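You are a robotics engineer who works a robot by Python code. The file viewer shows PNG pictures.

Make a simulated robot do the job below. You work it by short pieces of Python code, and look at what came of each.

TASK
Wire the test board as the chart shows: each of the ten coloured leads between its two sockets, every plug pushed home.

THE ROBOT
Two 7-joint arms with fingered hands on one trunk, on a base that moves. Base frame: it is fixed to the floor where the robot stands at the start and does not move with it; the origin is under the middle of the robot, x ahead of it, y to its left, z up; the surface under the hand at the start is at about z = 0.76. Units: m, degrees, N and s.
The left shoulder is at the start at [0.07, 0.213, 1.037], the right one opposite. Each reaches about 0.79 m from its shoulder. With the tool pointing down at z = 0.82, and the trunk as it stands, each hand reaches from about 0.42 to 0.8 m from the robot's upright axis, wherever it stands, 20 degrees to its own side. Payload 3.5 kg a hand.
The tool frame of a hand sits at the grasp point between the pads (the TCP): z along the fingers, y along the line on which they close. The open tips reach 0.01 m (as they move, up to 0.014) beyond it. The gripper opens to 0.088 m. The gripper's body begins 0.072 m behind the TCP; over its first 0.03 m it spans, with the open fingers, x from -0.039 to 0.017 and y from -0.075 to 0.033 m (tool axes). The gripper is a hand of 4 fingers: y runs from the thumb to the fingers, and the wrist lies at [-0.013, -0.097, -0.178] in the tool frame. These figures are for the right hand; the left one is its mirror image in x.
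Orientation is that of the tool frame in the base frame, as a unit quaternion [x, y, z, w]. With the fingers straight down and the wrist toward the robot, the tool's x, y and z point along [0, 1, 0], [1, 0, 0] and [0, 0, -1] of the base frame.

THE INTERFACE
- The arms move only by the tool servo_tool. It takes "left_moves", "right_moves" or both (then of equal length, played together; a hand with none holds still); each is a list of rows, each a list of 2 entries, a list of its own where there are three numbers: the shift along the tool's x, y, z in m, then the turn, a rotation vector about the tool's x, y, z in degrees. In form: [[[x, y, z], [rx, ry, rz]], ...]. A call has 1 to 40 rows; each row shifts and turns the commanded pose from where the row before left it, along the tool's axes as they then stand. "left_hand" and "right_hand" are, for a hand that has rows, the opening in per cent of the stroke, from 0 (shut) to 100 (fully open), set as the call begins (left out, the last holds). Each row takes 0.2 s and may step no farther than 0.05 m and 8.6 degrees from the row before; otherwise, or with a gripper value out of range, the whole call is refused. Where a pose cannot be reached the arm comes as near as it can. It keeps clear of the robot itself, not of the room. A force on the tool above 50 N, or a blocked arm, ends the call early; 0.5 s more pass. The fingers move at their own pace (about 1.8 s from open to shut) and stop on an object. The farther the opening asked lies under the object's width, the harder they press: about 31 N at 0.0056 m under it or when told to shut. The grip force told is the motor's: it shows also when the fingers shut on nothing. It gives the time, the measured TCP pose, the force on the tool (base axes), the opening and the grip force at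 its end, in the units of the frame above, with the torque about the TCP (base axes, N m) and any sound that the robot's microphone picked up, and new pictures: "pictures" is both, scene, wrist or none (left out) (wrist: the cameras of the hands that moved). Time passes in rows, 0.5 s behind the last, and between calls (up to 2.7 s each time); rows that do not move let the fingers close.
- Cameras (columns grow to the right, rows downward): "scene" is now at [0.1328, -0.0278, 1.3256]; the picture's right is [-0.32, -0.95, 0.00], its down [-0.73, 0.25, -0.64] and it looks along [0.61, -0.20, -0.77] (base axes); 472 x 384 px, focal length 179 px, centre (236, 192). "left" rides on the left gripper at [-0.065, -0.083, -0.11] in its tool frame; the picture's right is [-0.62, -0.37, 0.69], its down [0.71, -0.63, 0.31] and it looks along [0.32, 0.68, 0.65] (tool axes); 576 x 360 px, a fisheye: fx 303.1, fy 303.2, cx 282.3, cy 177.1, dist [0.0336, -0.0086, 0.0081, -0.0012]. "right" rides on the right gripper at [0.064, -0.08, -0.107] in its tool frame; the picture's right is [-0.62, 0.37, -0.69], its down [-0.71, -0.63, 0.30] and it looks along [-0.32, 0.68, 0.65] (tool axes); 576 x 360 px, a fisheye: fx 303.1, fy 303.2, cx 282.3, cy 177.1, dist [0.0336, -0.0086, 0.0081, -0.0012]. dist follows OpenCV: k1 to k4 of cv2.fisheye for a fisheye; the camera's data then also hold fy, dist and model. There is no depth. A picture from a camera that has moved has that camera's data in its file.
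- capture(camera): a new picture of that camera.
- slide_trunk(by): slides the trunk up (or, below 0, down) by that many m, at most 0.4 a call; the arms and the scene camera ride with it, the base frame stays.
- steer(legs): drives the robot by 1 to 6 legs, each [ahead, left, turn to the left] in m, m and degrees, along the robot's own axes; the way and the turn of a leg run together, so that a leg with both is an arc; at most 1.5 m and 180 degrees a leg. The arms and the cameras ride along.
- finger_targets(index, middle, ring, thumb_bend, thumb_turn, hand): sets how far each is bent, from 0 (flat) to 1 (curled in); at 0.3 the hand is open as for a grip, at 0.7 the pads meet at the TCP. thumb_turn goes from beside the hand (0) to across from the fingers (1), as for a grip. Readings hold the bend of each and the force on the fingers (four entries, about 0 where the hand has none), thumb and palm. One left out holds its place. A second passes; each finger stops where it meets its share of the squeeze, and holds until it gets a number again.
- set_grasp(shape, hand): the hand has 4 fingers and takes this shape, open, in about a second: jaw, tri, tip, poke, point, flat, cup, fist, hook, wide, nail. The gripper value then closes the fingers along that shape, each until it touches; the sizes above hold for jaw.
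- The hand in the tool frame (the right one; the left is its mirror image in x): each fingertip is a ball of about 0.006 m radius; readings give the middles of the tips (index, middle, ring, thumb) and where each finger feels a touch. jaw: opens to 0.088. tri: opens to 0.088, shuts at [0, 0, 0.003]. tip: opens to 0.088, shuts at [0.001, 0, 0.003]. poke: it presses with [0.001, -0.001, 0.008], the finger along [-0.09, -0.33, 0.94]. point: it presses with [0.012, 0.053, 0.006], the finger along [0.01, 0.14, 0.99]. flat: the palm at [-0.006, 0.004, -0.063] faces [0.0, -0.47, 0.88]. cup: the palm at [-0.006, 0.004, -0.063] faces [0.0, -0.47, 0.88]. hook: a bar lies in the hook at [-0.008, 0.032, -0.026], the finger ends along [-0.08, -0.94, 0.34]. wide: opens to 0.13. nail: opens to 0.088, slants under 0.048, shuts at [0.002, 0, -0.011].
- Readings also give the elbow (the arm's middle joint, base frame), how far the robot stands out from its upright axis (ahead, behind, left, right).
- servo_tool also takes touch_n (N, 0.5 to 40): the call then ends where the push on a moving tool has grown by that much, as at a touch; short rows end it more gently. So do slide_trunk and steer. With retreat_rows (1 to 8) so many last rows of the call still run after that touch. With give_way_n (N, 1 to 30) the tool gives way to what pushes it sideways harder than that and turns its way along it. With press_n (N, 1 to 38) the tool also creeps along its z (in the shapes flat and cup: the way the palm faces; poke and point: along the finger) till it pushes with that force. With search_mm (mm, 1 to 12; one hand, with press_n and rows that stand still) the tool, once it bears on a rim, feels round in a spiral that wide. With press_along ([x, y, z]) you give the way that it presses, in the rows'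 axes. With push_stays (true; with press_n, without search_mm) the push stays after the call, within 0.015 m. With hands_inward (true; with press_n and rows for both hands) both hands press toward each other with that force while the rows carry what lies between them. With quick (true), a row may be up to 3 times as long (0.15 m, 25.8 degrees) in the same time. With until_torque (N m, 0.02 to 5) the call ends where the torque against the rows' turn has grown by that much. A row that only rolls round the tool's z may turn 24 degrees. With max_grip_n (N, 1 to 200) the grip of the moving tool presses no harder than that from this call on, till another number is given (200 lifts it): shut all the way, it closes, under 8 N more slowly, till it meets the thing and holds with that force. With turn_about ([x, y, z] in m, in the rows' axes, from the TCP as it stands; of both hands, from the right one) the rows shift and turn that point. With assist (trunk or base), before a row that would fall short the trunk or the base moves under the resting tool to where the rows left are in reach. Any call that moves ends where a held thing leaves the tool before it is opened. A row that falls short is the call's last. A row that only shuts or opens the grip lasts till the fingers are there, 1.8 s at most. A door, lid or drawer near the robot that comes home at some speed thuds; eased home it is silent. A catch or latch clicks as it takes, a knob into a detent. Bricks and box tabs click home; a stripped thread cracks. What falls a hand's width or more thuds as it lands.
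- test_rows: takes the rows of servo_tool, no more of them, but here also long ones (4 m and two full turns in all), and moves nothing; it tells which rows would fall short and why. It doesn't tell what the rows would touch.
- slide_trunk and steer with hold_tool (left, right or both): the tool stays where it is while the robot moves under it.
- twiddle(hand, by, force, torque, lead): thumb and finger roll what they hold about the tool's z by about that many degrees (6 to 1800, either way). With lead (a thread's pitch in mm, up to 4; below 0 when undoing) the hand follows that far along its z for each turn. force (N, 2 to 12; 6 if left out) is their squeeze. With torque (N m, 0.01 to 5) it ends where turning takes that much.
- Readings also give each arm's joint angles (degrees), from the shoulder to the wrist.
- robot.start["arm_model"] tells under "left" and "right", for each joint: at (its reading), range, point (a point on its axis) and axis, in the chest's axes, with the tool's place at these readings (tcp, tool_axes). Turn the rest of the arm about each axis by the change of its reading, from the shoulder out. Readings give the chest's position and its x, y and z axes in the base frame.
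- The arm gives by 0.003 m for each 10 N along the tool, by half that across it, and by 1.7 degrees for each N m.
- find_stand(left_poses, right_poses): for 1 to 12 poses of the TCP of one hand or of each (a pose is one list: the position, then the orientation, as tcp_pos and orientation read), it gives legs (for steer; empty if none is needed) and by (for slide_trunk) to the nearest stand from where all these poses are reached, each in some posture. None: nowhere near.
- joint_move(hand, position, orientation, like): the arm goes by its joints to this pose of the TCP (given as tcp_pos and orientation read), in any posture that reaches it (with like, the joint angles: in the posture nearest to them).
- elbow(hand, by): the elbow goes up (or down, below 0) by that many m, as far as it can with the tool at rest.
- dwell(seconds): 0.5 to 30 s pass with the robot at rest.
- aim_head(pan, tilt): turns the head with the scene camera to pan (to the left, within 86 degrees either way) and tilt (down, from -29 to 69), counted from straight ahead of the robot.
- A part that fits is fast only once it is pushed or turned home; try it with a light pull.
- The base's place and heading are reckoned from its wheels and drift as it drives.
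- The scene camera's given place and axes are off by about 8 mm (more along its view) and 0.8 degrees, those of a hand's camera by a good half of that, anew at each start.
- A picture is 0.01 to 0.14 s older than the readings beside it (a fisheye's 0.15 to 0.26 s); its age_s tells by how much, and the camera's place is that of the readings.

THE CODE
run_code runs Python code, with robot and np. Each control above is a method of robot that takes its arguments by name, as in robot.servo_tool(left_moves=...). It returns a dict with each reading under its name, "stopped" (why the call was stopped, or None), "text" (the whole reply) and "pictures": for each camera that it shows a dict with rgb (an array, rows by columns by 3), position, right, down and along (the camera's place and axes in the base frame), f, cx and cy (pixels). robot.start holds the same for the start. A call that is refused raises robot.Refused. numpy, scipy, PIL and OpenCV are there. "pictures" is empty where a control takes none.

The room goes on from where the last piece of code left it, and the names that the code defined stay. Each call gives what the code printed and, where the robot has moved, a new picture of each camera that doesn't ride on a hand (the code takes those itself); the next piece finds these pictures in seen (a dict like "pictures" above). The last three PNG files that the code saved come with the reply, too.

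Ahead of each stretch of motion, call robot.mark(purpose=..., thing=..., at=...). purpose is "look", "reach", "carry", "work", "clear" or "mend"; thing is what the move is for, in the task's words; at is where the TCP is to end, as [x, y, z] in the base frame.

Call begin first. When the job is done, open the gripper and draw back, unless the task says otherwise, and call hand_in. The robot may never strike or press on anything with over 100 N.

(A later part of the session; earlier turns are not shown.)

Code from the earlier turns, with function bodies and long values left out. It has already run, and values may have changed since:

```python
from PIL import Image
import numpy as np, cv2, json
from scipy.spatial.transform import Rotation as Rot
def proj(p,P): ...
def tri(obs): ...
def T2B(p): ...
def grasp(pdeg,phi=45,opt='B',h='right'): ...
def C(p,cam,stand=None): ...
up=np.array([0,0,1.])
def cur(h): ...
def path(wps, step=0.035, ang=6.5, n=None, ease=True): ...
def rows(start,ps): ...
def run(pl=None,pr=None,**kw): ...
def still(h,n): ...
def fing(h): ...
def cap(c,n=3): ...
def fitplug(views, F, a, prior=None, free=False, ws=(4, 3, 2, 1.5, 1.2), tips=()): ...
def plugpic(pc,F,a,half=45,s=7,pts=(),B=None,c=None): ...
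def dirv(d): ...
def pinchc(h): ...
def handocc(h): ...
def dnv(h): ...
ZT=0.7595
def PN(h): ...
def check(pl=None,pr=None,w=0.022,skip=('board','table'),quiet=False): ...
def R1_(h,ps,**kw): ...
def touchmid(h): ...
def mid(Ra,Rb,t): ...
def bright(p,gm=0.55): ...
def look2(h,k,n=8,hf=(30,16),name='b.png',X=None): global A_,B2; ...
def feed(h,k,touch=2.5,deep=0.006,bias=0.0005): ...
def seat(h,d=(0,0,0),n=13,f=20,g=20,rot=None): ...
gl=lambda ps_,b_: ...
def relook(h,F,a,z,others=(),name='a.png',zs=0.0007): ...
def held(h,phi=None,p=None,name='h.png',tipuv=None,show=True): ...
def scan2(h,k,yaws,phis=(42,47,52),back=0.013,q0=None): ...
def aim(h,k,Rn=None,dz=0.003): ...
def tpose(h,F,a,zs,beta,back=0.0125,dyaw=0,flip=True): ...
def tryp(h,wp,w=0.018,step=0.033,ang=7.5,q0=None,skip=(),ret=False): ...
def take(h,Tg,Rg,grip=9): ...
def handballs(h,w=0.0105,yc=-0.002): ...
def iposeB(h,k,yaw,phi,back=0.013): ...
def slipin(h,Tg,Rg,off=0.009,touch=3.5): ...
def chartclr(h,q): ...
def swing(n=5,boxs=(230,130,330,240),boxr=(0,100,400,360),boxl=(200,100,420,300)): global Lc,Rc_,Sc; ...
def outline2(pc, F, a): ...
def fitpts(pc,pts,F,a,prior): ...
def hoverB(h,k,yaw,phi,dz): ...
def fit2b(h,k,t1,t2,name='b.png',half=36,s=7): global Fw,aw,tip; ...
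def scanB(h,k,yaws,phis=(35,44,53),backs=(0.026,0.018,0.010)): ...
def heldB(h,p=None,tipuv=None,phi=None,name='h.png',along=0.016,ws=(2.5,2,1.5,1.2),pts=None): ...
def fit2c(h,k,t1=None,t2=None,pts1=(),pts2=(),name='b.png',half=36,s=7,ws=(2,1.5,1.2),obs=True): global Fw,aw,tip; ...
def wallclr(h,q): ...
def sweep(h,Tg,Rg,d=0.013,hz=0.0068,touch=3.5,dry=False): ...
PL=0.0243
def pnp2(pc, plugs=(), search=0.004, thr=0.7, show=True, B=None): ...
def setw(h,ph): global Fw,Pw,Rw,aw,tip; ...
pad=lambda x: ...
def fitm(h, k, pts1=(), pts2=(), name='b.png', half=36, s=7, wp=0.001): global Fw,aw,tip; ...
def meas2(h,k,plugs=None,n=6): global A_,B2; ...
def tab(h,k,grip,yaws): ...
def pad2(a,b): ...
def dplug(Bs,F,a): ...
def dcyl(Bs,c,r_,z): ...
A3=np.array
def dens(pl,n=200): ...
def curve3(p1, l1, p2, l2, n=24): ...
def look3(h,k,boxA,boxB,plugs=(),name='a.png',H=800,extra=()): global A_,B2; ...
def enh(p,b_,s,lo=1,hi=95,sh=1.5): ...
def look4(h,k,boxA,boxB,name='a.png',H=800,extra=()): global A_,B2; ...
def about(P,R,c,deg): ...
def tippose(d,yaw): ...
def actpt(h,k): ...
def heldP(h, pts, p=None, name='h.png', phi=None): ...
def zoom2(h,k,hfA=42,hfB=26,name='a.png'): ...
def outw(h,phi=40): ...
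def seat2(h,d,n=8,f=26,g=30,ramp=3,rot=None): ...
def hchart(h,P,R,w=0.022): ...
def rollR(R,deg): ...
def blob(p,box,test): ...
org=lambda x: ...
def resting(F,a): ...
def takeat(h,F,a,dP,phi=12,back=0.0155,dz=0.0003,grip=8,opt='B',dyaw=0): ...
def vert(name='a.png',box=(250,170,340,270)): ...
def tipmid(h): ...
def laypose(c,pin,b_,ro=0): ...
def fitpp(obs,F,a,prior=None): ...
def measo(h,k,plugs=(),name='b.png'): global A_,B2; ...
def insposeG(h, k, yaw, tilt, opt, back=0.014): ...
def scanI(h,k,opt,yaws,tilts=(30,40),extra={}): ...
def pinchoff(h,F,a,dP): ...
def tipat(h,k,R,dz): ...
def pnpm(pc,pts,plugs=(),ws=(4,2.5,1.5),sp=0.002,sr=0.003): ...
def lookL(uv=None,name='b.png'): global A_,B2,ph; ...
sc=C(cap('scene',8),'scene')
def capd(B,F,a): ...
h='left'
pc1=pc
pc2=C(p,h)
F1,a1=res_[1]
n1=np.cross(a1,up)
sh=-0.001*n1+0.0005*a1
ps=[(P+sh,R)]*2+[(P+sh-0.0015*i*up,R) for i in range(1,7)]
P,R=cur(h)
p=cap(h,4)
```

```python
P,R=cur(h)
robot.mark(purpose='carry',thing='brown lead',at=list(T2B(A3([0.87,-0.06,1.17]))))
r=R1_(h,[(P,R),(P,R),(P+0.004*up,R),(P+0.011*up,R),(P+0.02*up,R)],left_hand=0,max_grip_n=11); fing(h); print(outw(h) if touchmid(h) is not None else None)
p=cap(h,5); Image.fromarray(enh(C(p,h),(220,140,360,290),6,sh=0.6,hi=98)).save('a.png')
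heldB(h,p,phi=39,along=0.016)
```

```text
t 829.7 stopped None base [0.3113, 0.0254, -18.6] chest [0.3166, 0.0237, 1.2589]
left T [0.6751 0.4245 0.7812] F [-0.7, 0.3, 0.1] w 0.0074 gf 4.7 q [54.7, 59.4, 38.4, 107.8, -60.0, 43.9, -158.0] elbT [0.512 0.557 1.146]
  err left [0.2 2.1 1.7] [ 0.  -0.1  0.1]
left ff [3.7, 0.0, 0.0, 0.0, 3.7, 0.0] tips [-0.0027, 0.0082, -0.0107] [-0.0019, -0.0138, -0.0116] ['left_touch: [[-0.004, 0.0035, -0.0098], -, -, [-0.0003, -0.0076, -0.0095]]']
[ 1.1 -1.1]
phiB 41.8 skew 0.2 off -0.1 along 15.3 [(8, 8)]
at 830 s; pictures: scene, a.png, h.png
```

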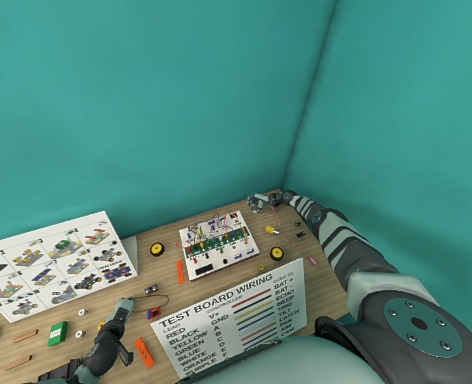

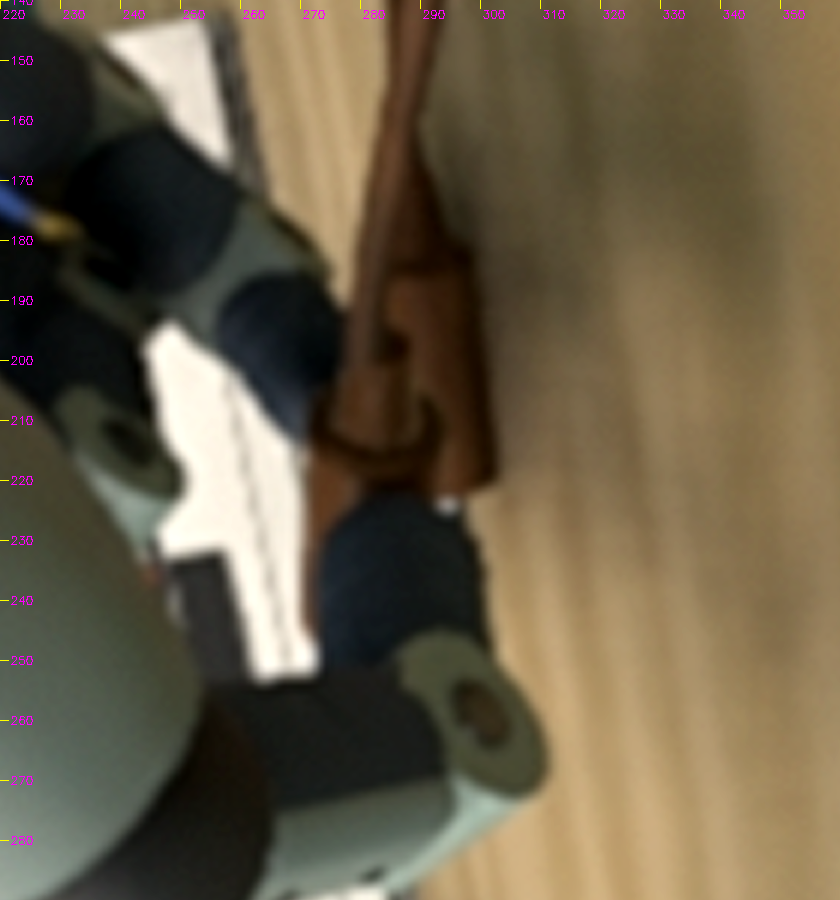

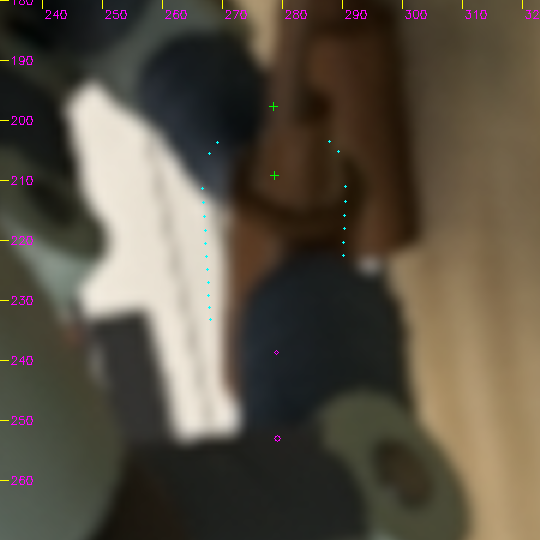

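```python
r=R1_(h,still(h,2),left_hand=0,max_grip_n=12); fing(h); print(r['text'][-900:])
```

```text
t 830.3 stopped None base [0.3113, 0.0254, -18.6] chest [0.3166, 0.0237, 1.2589]
left T [0.6752 0.4244 0.781 ] F [0.4, -0.2, -0.9] w 0.0067 gf 5.1 q [54.6, 59.4, 38.5, 107.8, -60.0, 43.8, -158.0] elbT [0.508 0.556 1.145]
  err left [ 0.  -0.1 -0.2] [0. 0. 0.]
left ff [4.9, 0.0, 0.0, 0.0, 5.0, 0.0] tips [-0.0028, 0.0076, -0.0097] [-0.0021, -0.0125, -0.0113] ['left_touch: [[-0.0033, 0.0044, -0.0097], -, -, [-0.0017, -0.0075, -0.0079]]']
, 0.592, 0.287, -0.237]
right_contact_force: [-0.5, -0.7, -0.2]
right_mean force: [0.05, 0.03, -0.04]
right_torque: [0.01, -0.04, 0.0]
right_grip_width: 0.0203
right_finger_force: 0.1
right_shape: nail
right_bend: [0.71, 0.93, 0.95, 0.5, 1.0]
right_finger forces: [0.1, 0.1, 0.1, 0.1, 0.0, 0.0]
right_fingertips: [[0.0018, 0.016, -0.0115], [-0.0071, -0.0024, -0.0403], [-0.02, -0.0057, -0.0476], [0.0018, -0.0158, -0.011]]
right_joint angles: [61.5, 29.1, 38.0, 24.8, -41.7, -33.2, -9.4]
right_elbow: [0.4816, -0.3947, 1.1111]
left joints allow a turn about the tool's z of: [160.0, -20.0]
trunk travel left (down, up): [-0.823, 0.017]
robot x, y, heading: [0.3113, 0.0254, -18.6]
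stands out: [0.648, 0.265, 0.535, 0.468]
chest position: [0.3166, 0.0237, 1.2589]
chest axes: [[0.9478, -0.3188, -0.0028], [0.3188, 0.9478, -0.0002], [0.0027, -0.0007, 1.0]]
head pan, tilt: [-18.7, 50.1]
stops so far: 1
at 830 s; pictures: scene
```

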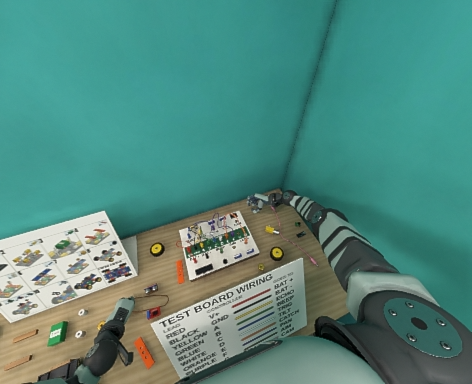

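```python
P,R=cur('left'); Pr,Rr=cur('right')
R1=grasp(50,25,'B','left'); R2=grasp(48,10,'B','left')
wpL=[(P,R),(A3([0.682,0.405,0.88]),mid(R,R1,0.3)),(A3([0.705,0.41,1.02]),mid(R,R1,0.7)),(A3([0.735,0.41,1.15]),R1),(A3([0.78,0.33,1.26]),mid(R1,R2,0.5)),(A3([0.84,0.12,1.28]),R2),(A3([0.875,-0.05,1.27]),R2),(A3([0.878,-0.068,1.21]),R2)]
psL,Q=tryp('left',wpL,step=0.035,ret=True); print(np.round(Q[::3]))
t=robot.test_rows(left_moves=rows(cur('left'),psL))['text']; print(t[:300])
print(np.round([p[0] for p in psL],3))
```

```text
30 rows {} {} end [126. -22.  56.  44.  48. -29. -48.] lim [35.  1. 59.  1.  2. 66. 11.] dq 25 IKERR 0.004
[[  58.   62.   38.  113.  -58.   45. -159.]
 [  80.   81.   40.  134.  -28.   49. -153.]
 [ 105.   93.   61.  143.   40.   41. -108.]
 [ 121.   87.   77.  141.   70.   18.  -84.]
 [ 131.   75.   86.  128.   80.   -0.  -80.]
 [ 133.   56.   88.  112.   82.   -9.  -74.]
 [ 131.   39.   88.  100.   78.   -9.  -67.]
 [ 128.   21.   87.   83.   75.  -10.  -64.]
 [ 127.   -3.   83.   56.   71.  -14.  -67.]
 [ 135.  -22.   46.   45.   38.  -41.  -40.]]
left hand would fall short: row 27, 28 (row 27: the arm would meet the robot's body; short by 0.012 m and 0.0 degrees; no clear posture reaches the last pose from here; it does with the base 0.1 m ahead and 0.0 to the left; it does with the tool turned by [-3.0, -15.0, -2.0] degrees about the base a
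[[ 0.676  0.419  0.799]
 [ 0.678  0.411  0.832]
 [ 0.681  0.406  0.865]
 [ 0.684  0.405  0.898]
 [ 0.689  0.407  0.931]
 [ 0.694  0.408  0.964]
 [ 0.701  0.41   0.998]
 [ 0.707  0.41   1.031]
 [ 0.714  0.41   1.065]
 [ 0.721  0.41   1.098]
 [ 0.729  0.41   1.131]
 [ 0.738  0.409  1.161]
 [ 0.748  0.398  1.193]
 [ 0.759  0.377  1.224]
 [ 0.771  0.352  1.248]
 [ 0.781  0.328  1.261]
 [ 0.791  0.301  1.266]
 [ 0.801  0.271  1.27 ]
 [ 0.81   0.238  1.274]
 [ 0.82   0.203  1.277]
 [ 0.828  0.168  1.279]
 [ 0.837  0.134  1.28 ]
 [ 0.845  0.1    1.28 ]
 [ 0.853  0.062  1.279]
 [ 0.861  0.023  1.278]
 [ 0.868 -0.012  1.275]
 [ 0.873 -0.04   1.272]
 [ 0.876 -0.055  1.264]
 [ 0.878 -0.066  1.229]
 [ 0.878 -0.068  1.21 ]]
at 830 s; pictures: scene
```

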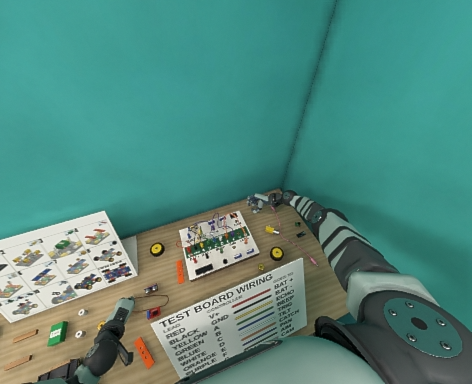

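```python
def hangtcp(X,hd,back=0.062): return A3([X[0],X[1],0])+back*dirv(hd)
for hd,ti in ((30,35),(10,40),(-10,40),(20,50),(0,25),(-20,30)):
    R2=grasp(hd,ti,'B','left'); E=hangtcp((0.825,-0.115),hd)
    wpL=[(P,R),(A3([0.682,0.405,0.88]),mid(R,R2,0.03)),(A3([0.705,0.41,1.02]),mid(R,R2,0.15)),(A3([0.74,0.41,1.15]),mid(R,R2,0.35)),(A3([0.79,0.33,1.255]),mid(R,R2,0.55)),(A3([0.845,0.12,1.275]),mid(R,R2,0.85)),(E+[0,0.02,1.265],R2),(E+[0,0,1.2],R2)]
    print(hd,ti,end=' '); psL,Q=tryp('left',wpL,step=0.035,ret=True)
    t=robot.test_rows(left_moves=rows(cur('left'),psL))['text']; print('   ',t[:150].split('\n')[0])
```

```text
30 35 30 rows {} {} end [122. -22.  71.  50.  56.  -1. -79.] lim [22.  1. 74.  1. 13. 63.  3.] dq 29 IKERR 0.016
    left hand would fall short: row 7, 8, 9, 10, 11 (row 7: joint 4 at its end (1 is at the shoulder); short by 0.013 m and 0.0 degrees; no clear posture 
10 40 31 rows {} {} end [126. -17.  58.  61.  32.  -8. -84.] lim [ 1.  6. 86.  1. 17. 65.  3.] dq 32 IKERR 0.014
    left hand would fall short: row 7, 8, 9, 10 (row 7: joint 4 at its end (1 is at the shoulder); short by 0.009 m and 0.0 degrees; another posture of th
-10 40 31 rows {} {} end [ 120.  -14.   59.   55.   20.  -20. -102.] lim [ 1.  9. 85.  1. 14. 67.  3.] dq 32 IKERR 0.011
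    left hand would fall short: row 7, 8 (row 7: joint 4 at its end (1 is at the shoulder); short by 0.006 m and 0.0 degrees; another posture of the arm r
20 50 30 rows {} {} end [129. -22.  58.  65.  42.   5. -76.] lim [ 1.  1. 86.  1. 20. 63.  2.] dq 45 IKERR 0.019
    left hand would fall short: row 7, 8, 9, 10, 11, 12 (row 7: joint 4 at its end (1 is at the shoulder); short by 0.019 m and 1.0 degrees; another postu
0 25 31 rows {} {} end [119. -22.  53.  37.  24. -39. -87.] lim [22.  1. 74.  1. 16. 66.  4.] dq 27 IKERR 0.008
    left hand would fall short: row 8, 9 (row 8: joint 4 at its end (1 is at the shoulder); short by 0.036 m and 2.0 degrees; no clear posture reaches the
-20 30 32 rows {} {} end [115. -22.  48.  31.   6. -49. -95.] lim [27.  1. 71.  1. 18. 57.  4.] dq 25 IKERR 0.006
    left hand would fall short: row 29 (row 29: the arm would meet the robot's body; short by 0.016 m and 1.0 degrees; no clear posture reaches the last p
at 830 s; pictures: scene
```

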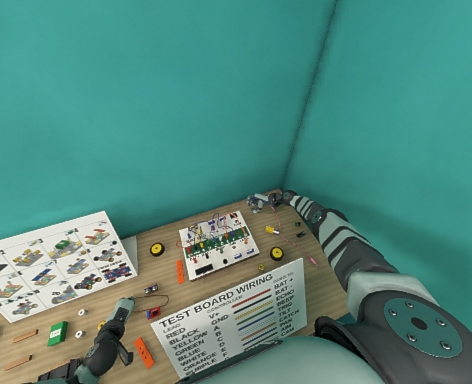

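```python
best=None
for hd,ti in ((15,35),(10,42),(0,35),(25,40)):
    R2=grasp(hd,ti,'B','left'); E=hangtcp((0.825,-0.112),hd); R1=grasp(45,24,'B','left')
    wpL=[(P,R),(A3([0.69,0.415,0.88]),mid(R,R1,0.35)),(A3([0.722,0.43,1.02]),mid(R,R1,0.8)),(A3([0.755,0.435,1.14]),R1),(A3([0.80,0.35,1.25]),mid(R1,R2,0.3)),(A3([0.85,0.13,1.275]),mid(R1,R2,0.8)),(E+[0,0.02,1.265],R2),(E+[0,0,1.2],R2)]
    print(hd,ti,end=' '); psL,Q=tryp('left',wpL,step=0.035,ret=True)
    t=robot.test_rows(left_moves=rows(cur('left'),psL))['text']; print('   ',t[:150].split('\n')[0])
    if t.startswith('every') and best is None: best=(psL,Q,hd,ti)
print(np.round(best[1][::2]))
```

```text
15 35 31 rows {} {} end [116. -15.  80.  52.  51.  -1. -99.] lim [40.  7. 58.  8.  8. 71. 14.] dq 21 
    every row is in reach
10 42 31 rows {} {} end [ 115.  -13.   80.   59.   48.    6. -104.] lim [40. 10. 58.  8.  9. 71. 14.] dq 21 
    every row is in reach
0 35 31 rows {} {} end [ 113.  -14.   80.   48.   45.  -11. -113.] lim [40.  8. 58.  8. 10. 71. 14.] dq 22 
    every row is in reach
25 40 31 rows {} {} end [118. -18.  78.  54.  57.   9. -89.] lim [40.  5. 59.  8.  7. 71. 14.] dq 21 
    every row is in reach
[[  59.   63.   38.  113.  -56.   44. -158.]
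 [  75.   77.   39.  127.  -34.   44. -154.]
 [  94.   91.   47.  135.    6.   40. -135.]
 [ 106.   96.   62.  136.   39.   29. -115.]
 [ 115.   93.   74.  134.   58.   16. -103.]
 [ 122.   86.   81.  128.   69.    5.  -98.]
 [ 127.   78.   86.  121.   74.   -2.  -97.]
 [ 130.   66.   88.  115.   76.   -5.  -95.]
 [ 129.   57.   88.  111.   73.   -5.  -93.]
 [ 128.   46.   89.  107.   70.   -3.  -91.]
 [ 127.   34.   89.  100.   67.   -2.  -91.]
 [ 125.   23.   88.   91.   64.   -1.  -92.]
 [ 124.    8.   86.   76.   61.   -1.  -94.]
 [ 123.   -7.   84.   58.   58.   -5.  -98.]
 [ 122.  -16.   81.   46.   55.   -8. -101.]
 [ 116.  -15.   80.   52.   51.   -1.  -99.]]
at 830 s; pictures: scene
```

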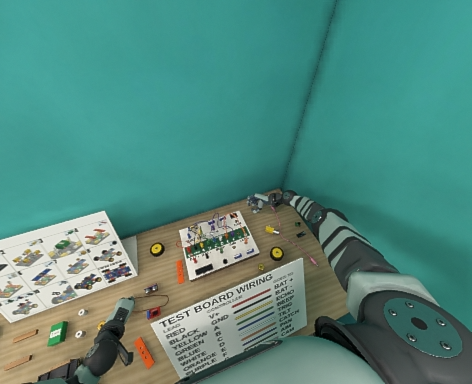

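```python
def smooth(ps,p0,n=5):
    Ps=np.array([p0[0]]*(n-1)+[p[0] for p in ps]+[ps[-1][0]]*(n-1)); Rs=[p0[1]]*(n-1)+[p[1] for p in ps]+[ps[-1][1]]*(n-1)
    return [(Ps[i:i+n].mean(0),Rot.from_matrix(np.array(Rs[i:i+n])).mean().as_matrix()) for i in range(len(ps)+n-1)]
R1=grasp(45,24,'B','left')
ps=path([(P,R),(A3([0.69,0.415,0.88]),mid(R,R1,0.35)),(A3([0.722,0.43,1.02]),mid(R,R1,0.8)),(A3([0.755,0.435,1.15]),R1)],step=0.032)
t=robot.test_rows(left_moves=rows(cur('left'),ps))['text']; print(t[:30])
if t.startswith('every'):
    r=R1_('left',ps,left_hand=0,max_grip_n=11); fing('left')
    swing(5,boxs=(40,170,200,340),boxr=(0,0,200,200),boxl=(200,60,480,300))
```

```text
every row is in reach
left fin
t 833.6 stopped None base [0.3113, 0.0254, -18.6] chest [0.3168, 0.0239, 1.2589]
left T [0.7566 0.433  1.1466] F [-0.4, 0.1, -0.3] w 0.0057 gf 4.5 q [126.7, 85.2, 79.8, 126.7, 71.2, 2.6, -96.9] elbT [0.433 0.607 1.287]
  err left [ 1.6 -2.  -3.4] [-0.1 -0.1 -0. ]
left ff [4.1, 0.0, 0.0, 0.0, 4.1, 0.0] tips [-0.0028, 0.0076, -0.0097] [-0.0032, -0.0115, -0.0123] ['left_touch: [[-0.0044, 0.0052, -0.0096], -, -, [-0.002, -0.0063, -0.0091]]']
at 836 s; pictures: scene, a.png
```

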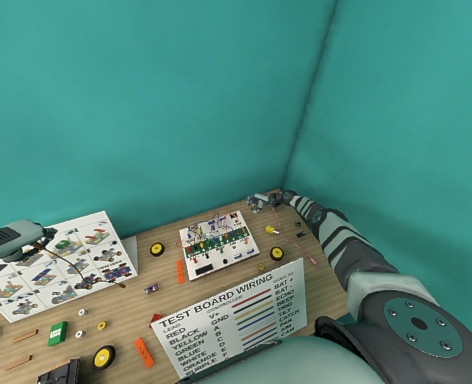

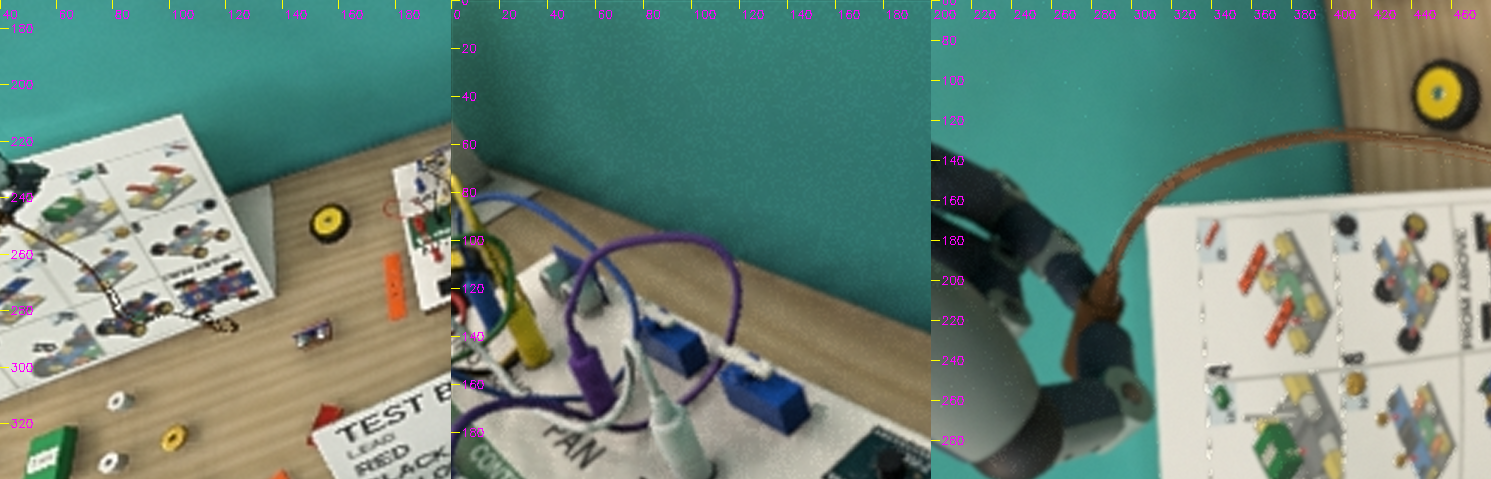

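```python
sc0=sc; sc=C(cap('scene',10),'scene')
Image.fromarray(np.hstack([enh(sc0,(130,275,185,340),12,sh=0.8,hi=99),enh(sc,(130,275,185,340),12,sh=0.8,hi=99)])).save('a.png')
p=cap('left',4); Image.fromarray(enh(C(p,'left'),(0,0,576,360),2,sh=0.6,hi=98)).save('b.png')
```

```text
at 836 s; pictures: a.png, b.png
```

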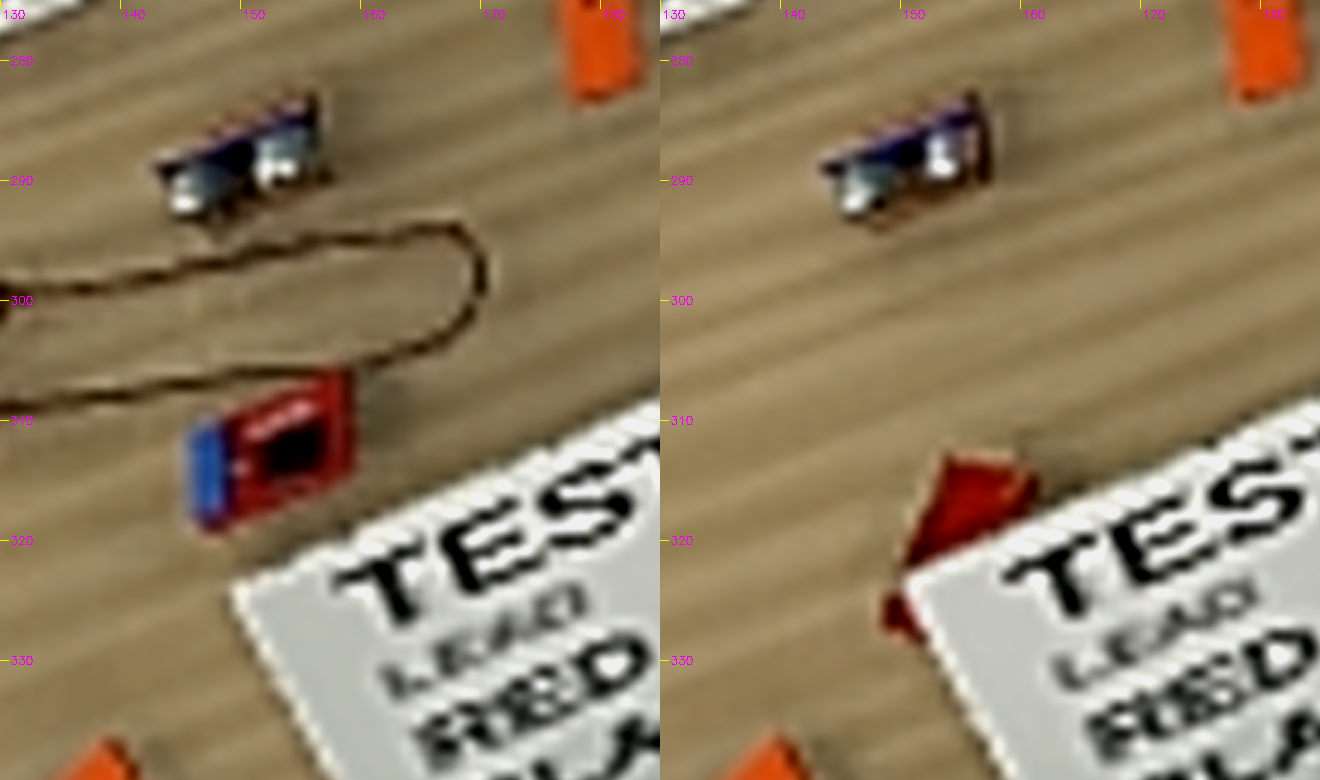

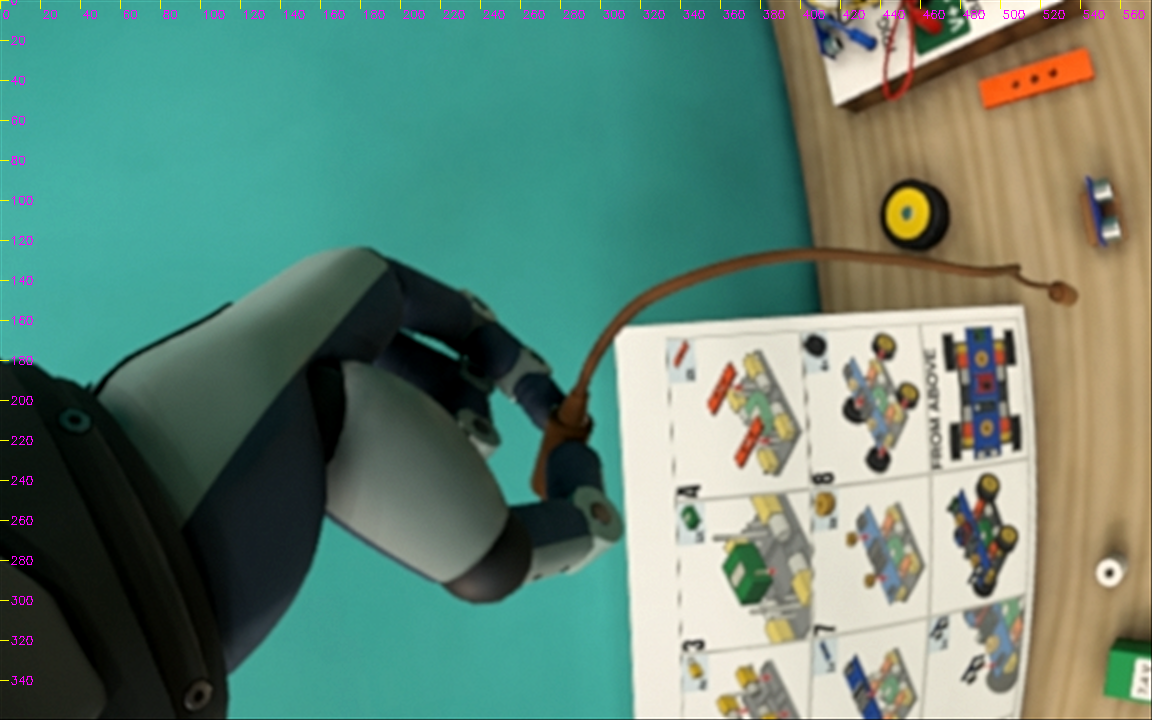

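```python
RM0=dict(scene=sc0,left1=pc1,left2=pc2)
Image.fromarray(np.hstack([enh(pc1,(250,0,410,110),5,sh=0.6,hi=99),enh(pc2,(230,0,390,110),5,sh=0.6,hi=99)])).save('a.png')
# other stored pictures that hold the module
X=A3([0.61,0.323,ZT+0.01]); found=[]
for n_,v_ in list(globals().items()):
    vs=[(n_,v_)] if isinstance(v_,dict) and 'rgb' in v_ else ([(n_+'[%s]'%kk,vv) for kk,vv in (v_.items() if isinstance(v_,dict) else enumerate(v_)) if isinstance(vv,dict) and 'rgb' in vv] if isinstance(v_,(dict,list,tuple)) and len(v_)<200 else [])
    for nm,pp in vs:
        try:
            for tag,q in (('asis',pp),('C',C(pp,pp.get('cam','scene')))):
                uv=proj(q,X); d=np.linalg.norm(X-q['position'])
                if 10<uv[0]<pp['rgb'].shape[1]-10 and 10<uv[1]<pp['rgb'].shape[0]-10 and d<0.5: found.append((round(d,2),nm,tag,np.round(uv),pp.get('cam'),pp.get('stand')))
        except Exception as e: pass
for f_ in sorted(found,key=lambda x:x[0])[:30]: print(f_)
```

```text
(np.float64(0.21), 'pcO', 'C', array([291., 273.]), 'left', 3)
(np.float64(0.25), 'R22c', 'C', array([198.,  60.]), 'right', 2)
(np.float64(0.34), 'lc', 'C', array([439.,  94.]), 'left', 3)
(np.float64(0.35), 'R13c', 'C', array([ 15., 198.]), 'right', 2)
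(np.float64(0.35), 'R13p', 'C', array([ 17., 199.]), 'right', 2)
(np.float64(0.37), 'R20', 'C', array([313.,  13.]), 'right', 2)
(np.float64(0.37), 'R21', 'C', array([312.,  13.]), 'right', 2)
(np.float64(0.37), 'R21c', 'asis', array([313.,  13.]), 'right', 2)
(np.float64(0.37), 'y', 'asis', array([319.,  25.]), 'right', 3)
(np.float64(0.39), 'rr', 'C', array([ 49., 215.]), 'right', 3)
(np.float64(0.39), 'B3', 'C', array([ 49., 216.]), 'right', 3)
(np.float64(0.4), 'L0c', 'C', array([428., 142.]), None, None)
(np.float64(0.41), 'R12c', 'C', array([ 16., 282.]), None, None)
(np.float64(0.41), 'R22', 'C', array([270.,  52.]), 'right', 2)
(np.float64(0.41), 'R22c', 'asis', array([271.,  52.]), 'right', 2)
(np.float64(0.41), 'R12p', 'C', array([ 18., 283.]), None, None)
(np.float64(0.41), 'R23c', 'C', array([261.,  66.]), 'right', 2)
(np.float64(0.42), 'L0', 'C', array([334., 254.]), None, None)
(np.float64(0.44), 'L0c', 'asis', array([326., 245.]), None, None)
at 836 s; pictures: a.png
```

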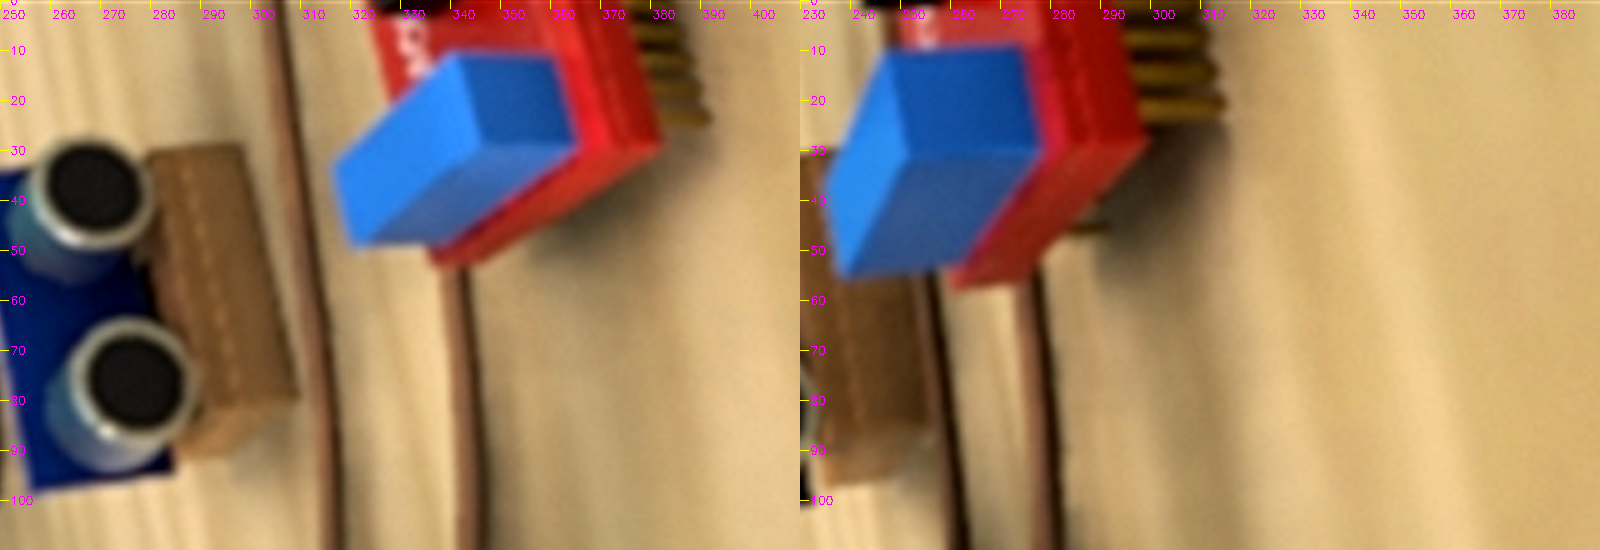

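```python
P,R=cur('left'); Pr,Rr=cur('right')
hd=15; R2=grasp(hd,38,'B','left'); E=hangtcp((0.825,-0.112),hd,0.055)
wpL=[(P,R),(A3([0.79,0.39,1.25]),mid(R,R2,0.25)),(A3([0.85,0.14,1.283]),mid(R,R2,0.8)),(E+[0,0.015,1.272],R2),(E+[0,0,1.215],R2)]
psL=smooth(path(wpL,step=0.033,ease=False),(P,R),5)
RW=grasp(102,42,'A'); PW=A3([0.838,-0.168,0.868])-RW@PN('right')
psR=path([(Pr,Rr),(PW,RW)],n=8); psR=[(Pr,Rr)]*(len(psL)-len(psR)-6)+psR+[psR[-1]]*6
t=robot.test_rows(left_moves=rows(cur('left'),psL),right_moves=rows(cur('right'),psR))['text']; print(len(psL),t[:200])
Qs=check(pl=psL,pr=psR)
print(np.round([p[0] for p in psL],3))
```

```text
24 every row is in reach
left fingertips at the last pose, as now bent (base frame): [[0.808, -0.341, 1.222], [0.793, -0.331, 1.258], [0.801, -0.329, 1.272], [0.808, -0.321, 1.224]]
right fingertips at t
left 24 rows; near: {} end q [119. -15.  79.  55.  52.   1. -96.] 
right 24 rows; near: {'chart': 0.047, 'rwall': 0.044} end q [ 79.  34.  16.  50. -49. -24. -12.] 
arm gap 0.207
[[ 0.759  0.431  1.154]
 [ 0.763  0.427  1.168]
 [ 0.768  0.421  1.188]
 [ 0.776  0.41   1.209]
 [ 0.785  0.395  1.232]
 [ 0.794  0.376  1.249]
 [ 0.802  0.353  1.259]
 [ 0.811  0.326  1.266]
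 [ 0.819  0.294  1.271]
 [ 0.827  0.26   1.276]
 [ 0.834  0.225  1.279]
 [ 0.841  0.189  1.281]
 [ 0.847  0.153  1.282]
 [ 0.853  0.117  1.282]
 [ 0.859  0.08   1.282]
 [ 0.864  0.043  1.281]
 [ 0.869  0.008  1.28 ]
 [ 0.873 -0.025  1.278]
 [ 0.875 -0.052  1.273]
 [ 0.877 -0.072  1.259]
 [ 0.878 -0.085  1.247]
 [ 0.878 -0.093  1.235]
 [ 0.878 -0.096  1.223]
 [ 0.878 -0.098  1.215]]
at 836 s; pictures: scene
```

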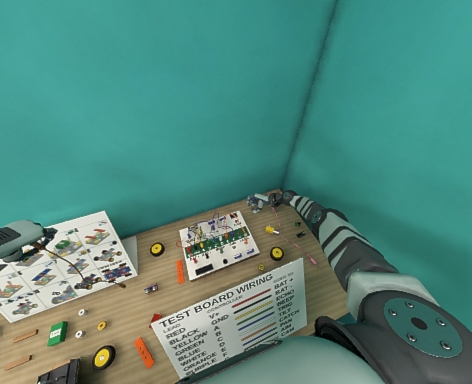

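```python
sc=C(cap('scene',3),'scene'); pl=C(cap('left',2),'left')
Image.fromarray(np.hstack([enh(sc,(90,260,150,310),10,sh=0.8,hi=99),enh(pl,(490,120,550,170),10,sh=0.8,hi=99)])).save('a.png')
X,e=tri([(sc,121,285.5),(pl,531,147)]); print(X,e,X-cur('left')[0])
```

```text
[0.71227406 0.38427904 0.88101263] [array([ 0., -0.]), array([0., 0.])] [-0.04436274 -0.04867275 -0.26558737]
at 836 s; pictures: a.png
```

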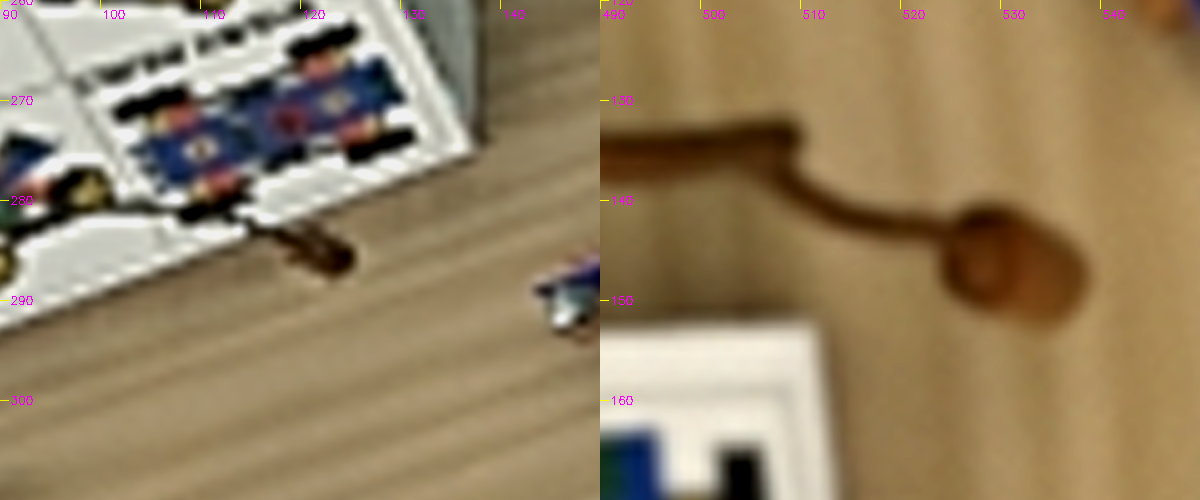

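```python
robot.mark(purpose='carry',thing='brown lead',at=list(T2B(psL[-1][0])))
r=run(psL,psR,left_hand=0,right_hand=30,max_grip_n=13); fing('left')
swing(6,boxs=(190,110,310,250),boxr=(100,0,500,360),boxl=(200,60,576,300))
```

```text
t 842.0 stopped None base [0.3113, 0.0254, -18.6] chest [0.3169, 0.0201, 1.2604]
left T [ 0.8777 -0.0968  1.2176] F [0.3, -0.4, 0.0] w 0.0065 gf 5.7 q [121.9, -14.0, 75.1, 59.2, 49.2, -1.1, -91.3] elbT [0.611 0.21  1.402]
right T [ 0.8397 -0.1621  0.8593] F [0.4, 0.4, 0.5] w 0.0261 gf 0.0 q [80.3, 34.4, 15.9, 51.8, -48.6, -23.2, -13.3] elbT [ 0.585 -0.278  1.192]
  err left [-0.4  1.   2.6] [-0.1  0.2  0.3]
  err right [0.9 0.1 0.8] [ 0.4 -0.1  0. ]
left ff [5.0, 0.0, 0.0, 0.0, 5.0, 0.0] tips [-0.0028, 0.0076, -0.0097] [-0.0021, -0.0124, -0.0115] ['left_touch: [[-0.0022, 0.0041, -0.0081], -, -, [-0.0022, -0.007, -0.0092]]']
at 842 s; pictures: scene, a.png
```

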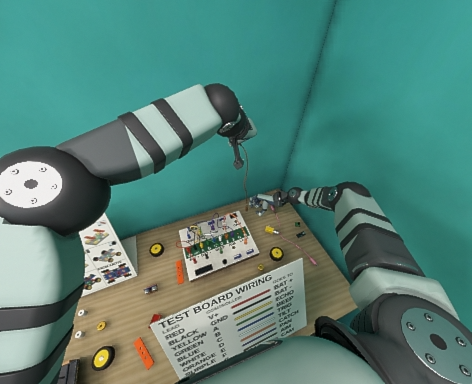

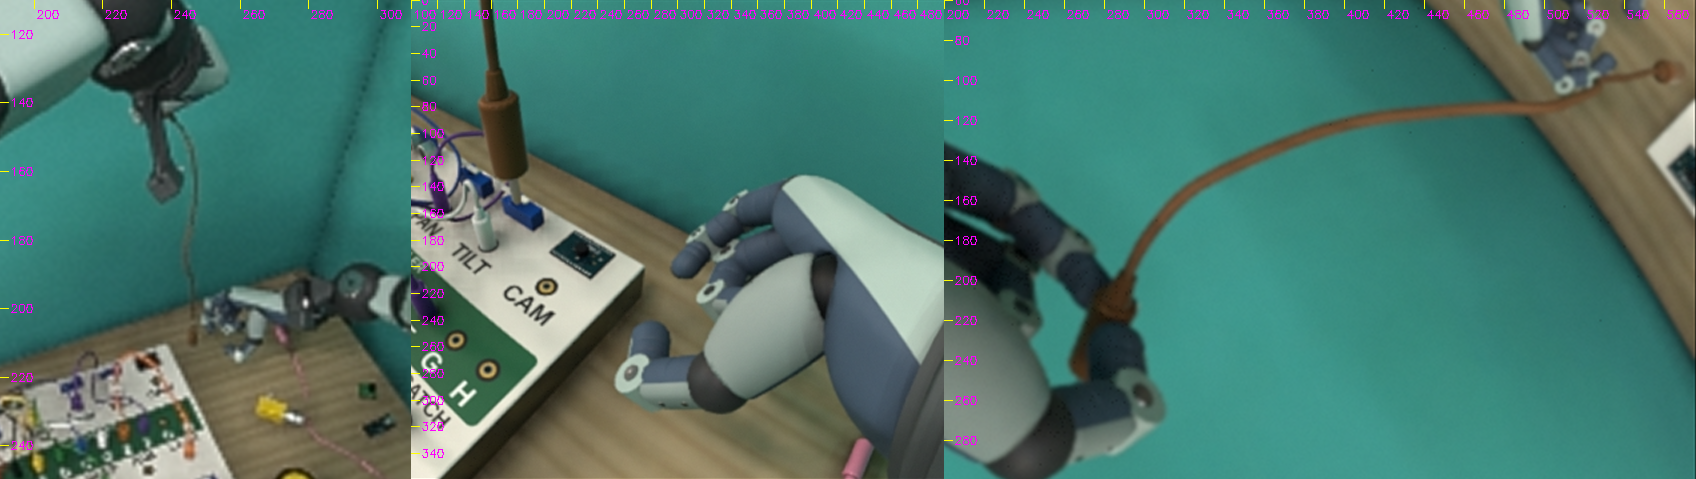

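```python
sc=C(cap('scene',4),'scene'); pl=C(cap('left',3),'left'); pr_=cap('right',4); pr=C(pr_,'right')
X,e=tri([(sc,246,208),(pl,560,96),(pr,170,102)]); print(X,e)
F,a,q=fitplug([(pr,None)],X-0.012*up,-up,ws=(8,6,4,3,2,1.5,1.2)); print('single',F,a,q)
F2,a2,q=fitplug([(pr,None),(sc,None),(pl,None)],F,a,ws=(3,2,1.5,1.2)); print('multi',F2,a2,q)
Image.fromarray(np.hstack([plugpic(pr,F,a,60,5),plugpic(sc,F,a,20,15),plugpic(pl,F,a,20,15)])).save('a.png')
print(cur('right')[0]+cur('right')[1]@PN('right'))
```

```text
[ 0.81880857 -0.11613505  0.92971725] [array([ 0.2, -0. ]), array([1.5, 0.2]), array([ 2.8, -1.6])]
single [ 0.81779392 -0.11554041  0.91727649] [ 0.0094172  -0.03216216 -0.9994383 ] [(27, 26)]
multi [ 0.81764106 -0.11572381  0.91757878] [ 0.02663824 -0.00725547 -0.99961881] [(26, 26), (32, 32), (12, 11)]
[ 0.8389198  -0.16800378  0.86875478]
at 842 s; pictures: a.png
```

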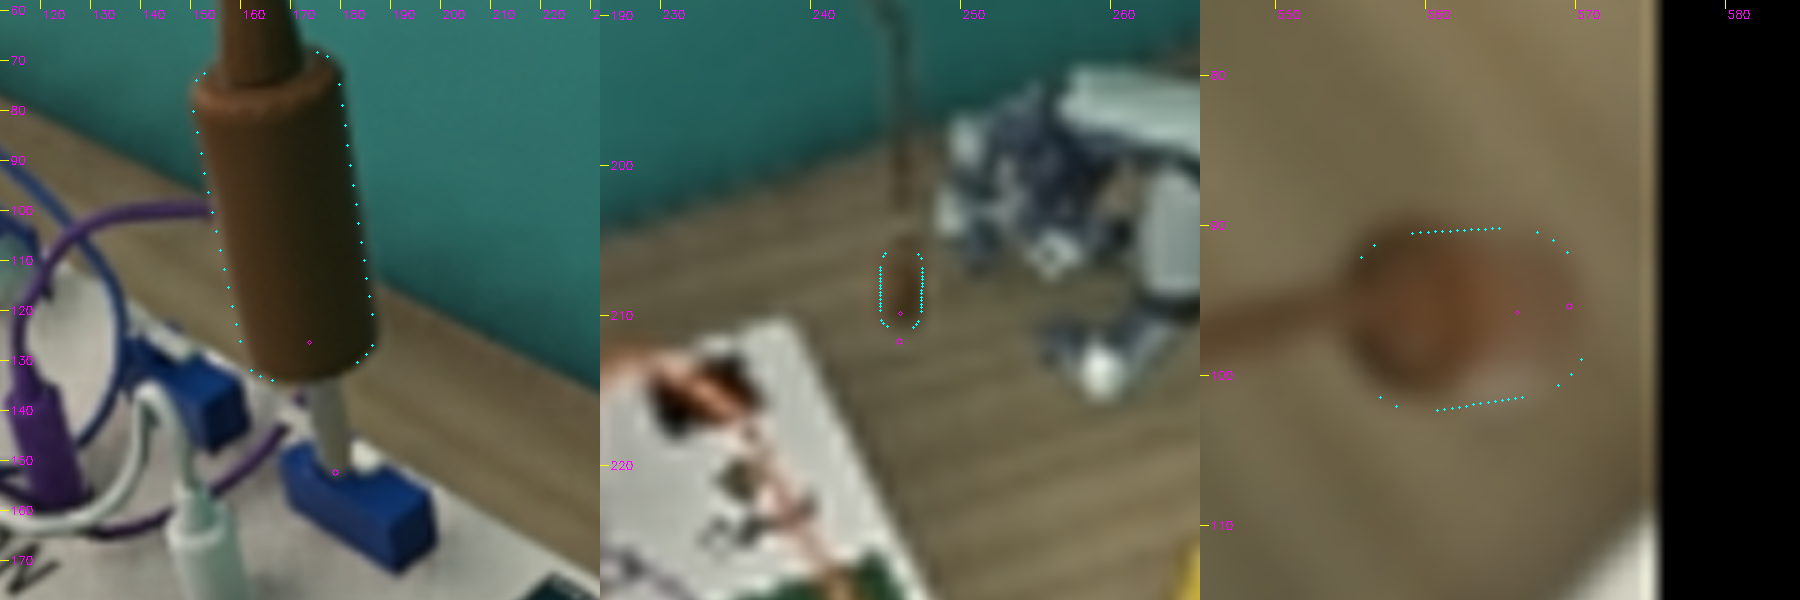

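```python
P,R=cur('left'); Pr,Rr=cur('right'); Fh=F2-0.06*up; YAW=106
RG=grasp(YAW,41,'A'); tgt=Fh+0.0165*up-0.0015*dirv(YAW); PG=tgt-RG@PN('right')
psL=smooth(path([(P,R),(P-0.06*up,R)],n=4,ease=False),(P,R),3); psL+= [psL[-1]]*2
psR=path([(Pr,Rr),(PG-0.014*dirv(YAW),RG)],n=7); psR+=[psR[-1]]
t=robot.test_rows(left_moves=rows(cur('left'),psL),right_moves=rows(cur('right'),psR))['text']; print(t[:22])
robot.mark(purpose='reach',thing='hanging brown plug',at=list(T2B(PG)))
if t.startswith('every'): r=run(psL,psR)
def hanglook(F,a=-up,name='a.png'):
    global sc,pl,pr
    sc=C(cap('scene',4),'scene'); pl=C(cap('left',3),'left'); pr=C(cap('right',4),'right'); B_=handocc('right')
    F1,a1,q=fitplug([(pr,B_)],F,a,ws=(8,6,4,3,2,1.5,1.2),prior=lambda F_,a_:[a_[0]/0.05,a_[1]/0.05]); print('single',np.round(F1,4),np.round(a1,3),q)
    F2,a2,q=fitplug([(pr,B_),(sc,None),(pl,None)],F1,a1,ws=(3,2,1.5,1.2),prior=lambda F_,a_:[a_[0]/0.05,a_[1]/0.05]); print('multi',np.round(F2,4),np.round(a2,3),q)
    P_,R_=cur('right'); m=P_+R_@pinchc('right')
    for F_,a_ in ((F1,a1),(F2,a2)):
        d=F_-0.0165*a_-m; print('plug rel tips: fwd %.1f left %.1f up %.1f'%(d@dirv(YAW)*1e3,d@dirv(YAW+90)*1e3,d[2]*1e3),'rear px',np.round(proj(pr,F_-PL*a_),1))
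    Image.fromarray(np.hstack([plugpic(pr,F1,a1,60,5,B=B_),plugpic(sc,F1,a1,20,15),plugpic(pl,F1,a1,20,15)])).save(name); return F1,a1,F2,a2
F1,a1,F2,a2=hanglook(Fh)
```

```text
every row is in reach

t 843.9 stopped None base [0.3113, 0.0254, -18.6] chest [0.3175, 0.0193, 1.2596]
left T [ 0.8785 -0.097   1.1564] F [0.3, -0.8, -0.2] w 0.0064 gf 5.9 q [115.5, -12.9, 72.7, 64.4, 45.5, 6.6, -90.6] elbT [0.625 0.214 1.374]
right T [ 0.8238 -0.1262  0.8631] F [0.1, 1.0, -0.4] w 0.0261 gf 0.1 q [87.3, 31.1, 9.7, 64.3, -46.9, -16.9, -18.9] elbT [ 0.6   -0.269  1.219]
  err left [ 0.8 -0.3 -1.2] [0.1 0.  0. ]
  err right [ 1.5 -1.4 -1.4] [-0.5 -0.2 -0.2]
single [ 0.8165 -0.1202  0.8609] [-0.02   0.007 -1.   ] [(20, 16)]
multi [ 0.8155 -0.1205  0.8574] [-0.093 -0.02  -0.995] [(17, 13), (29, 28), (13, 13)]
plug rel tips: fwd 13.5 left 5.1 up 5.5 rear px [271.1 205.5]
plug rel tips: fwd 13.6 left 4.8 up 1.9 rear px [270.8 208.8]
at 844 s; pictures: scene, a.png
```

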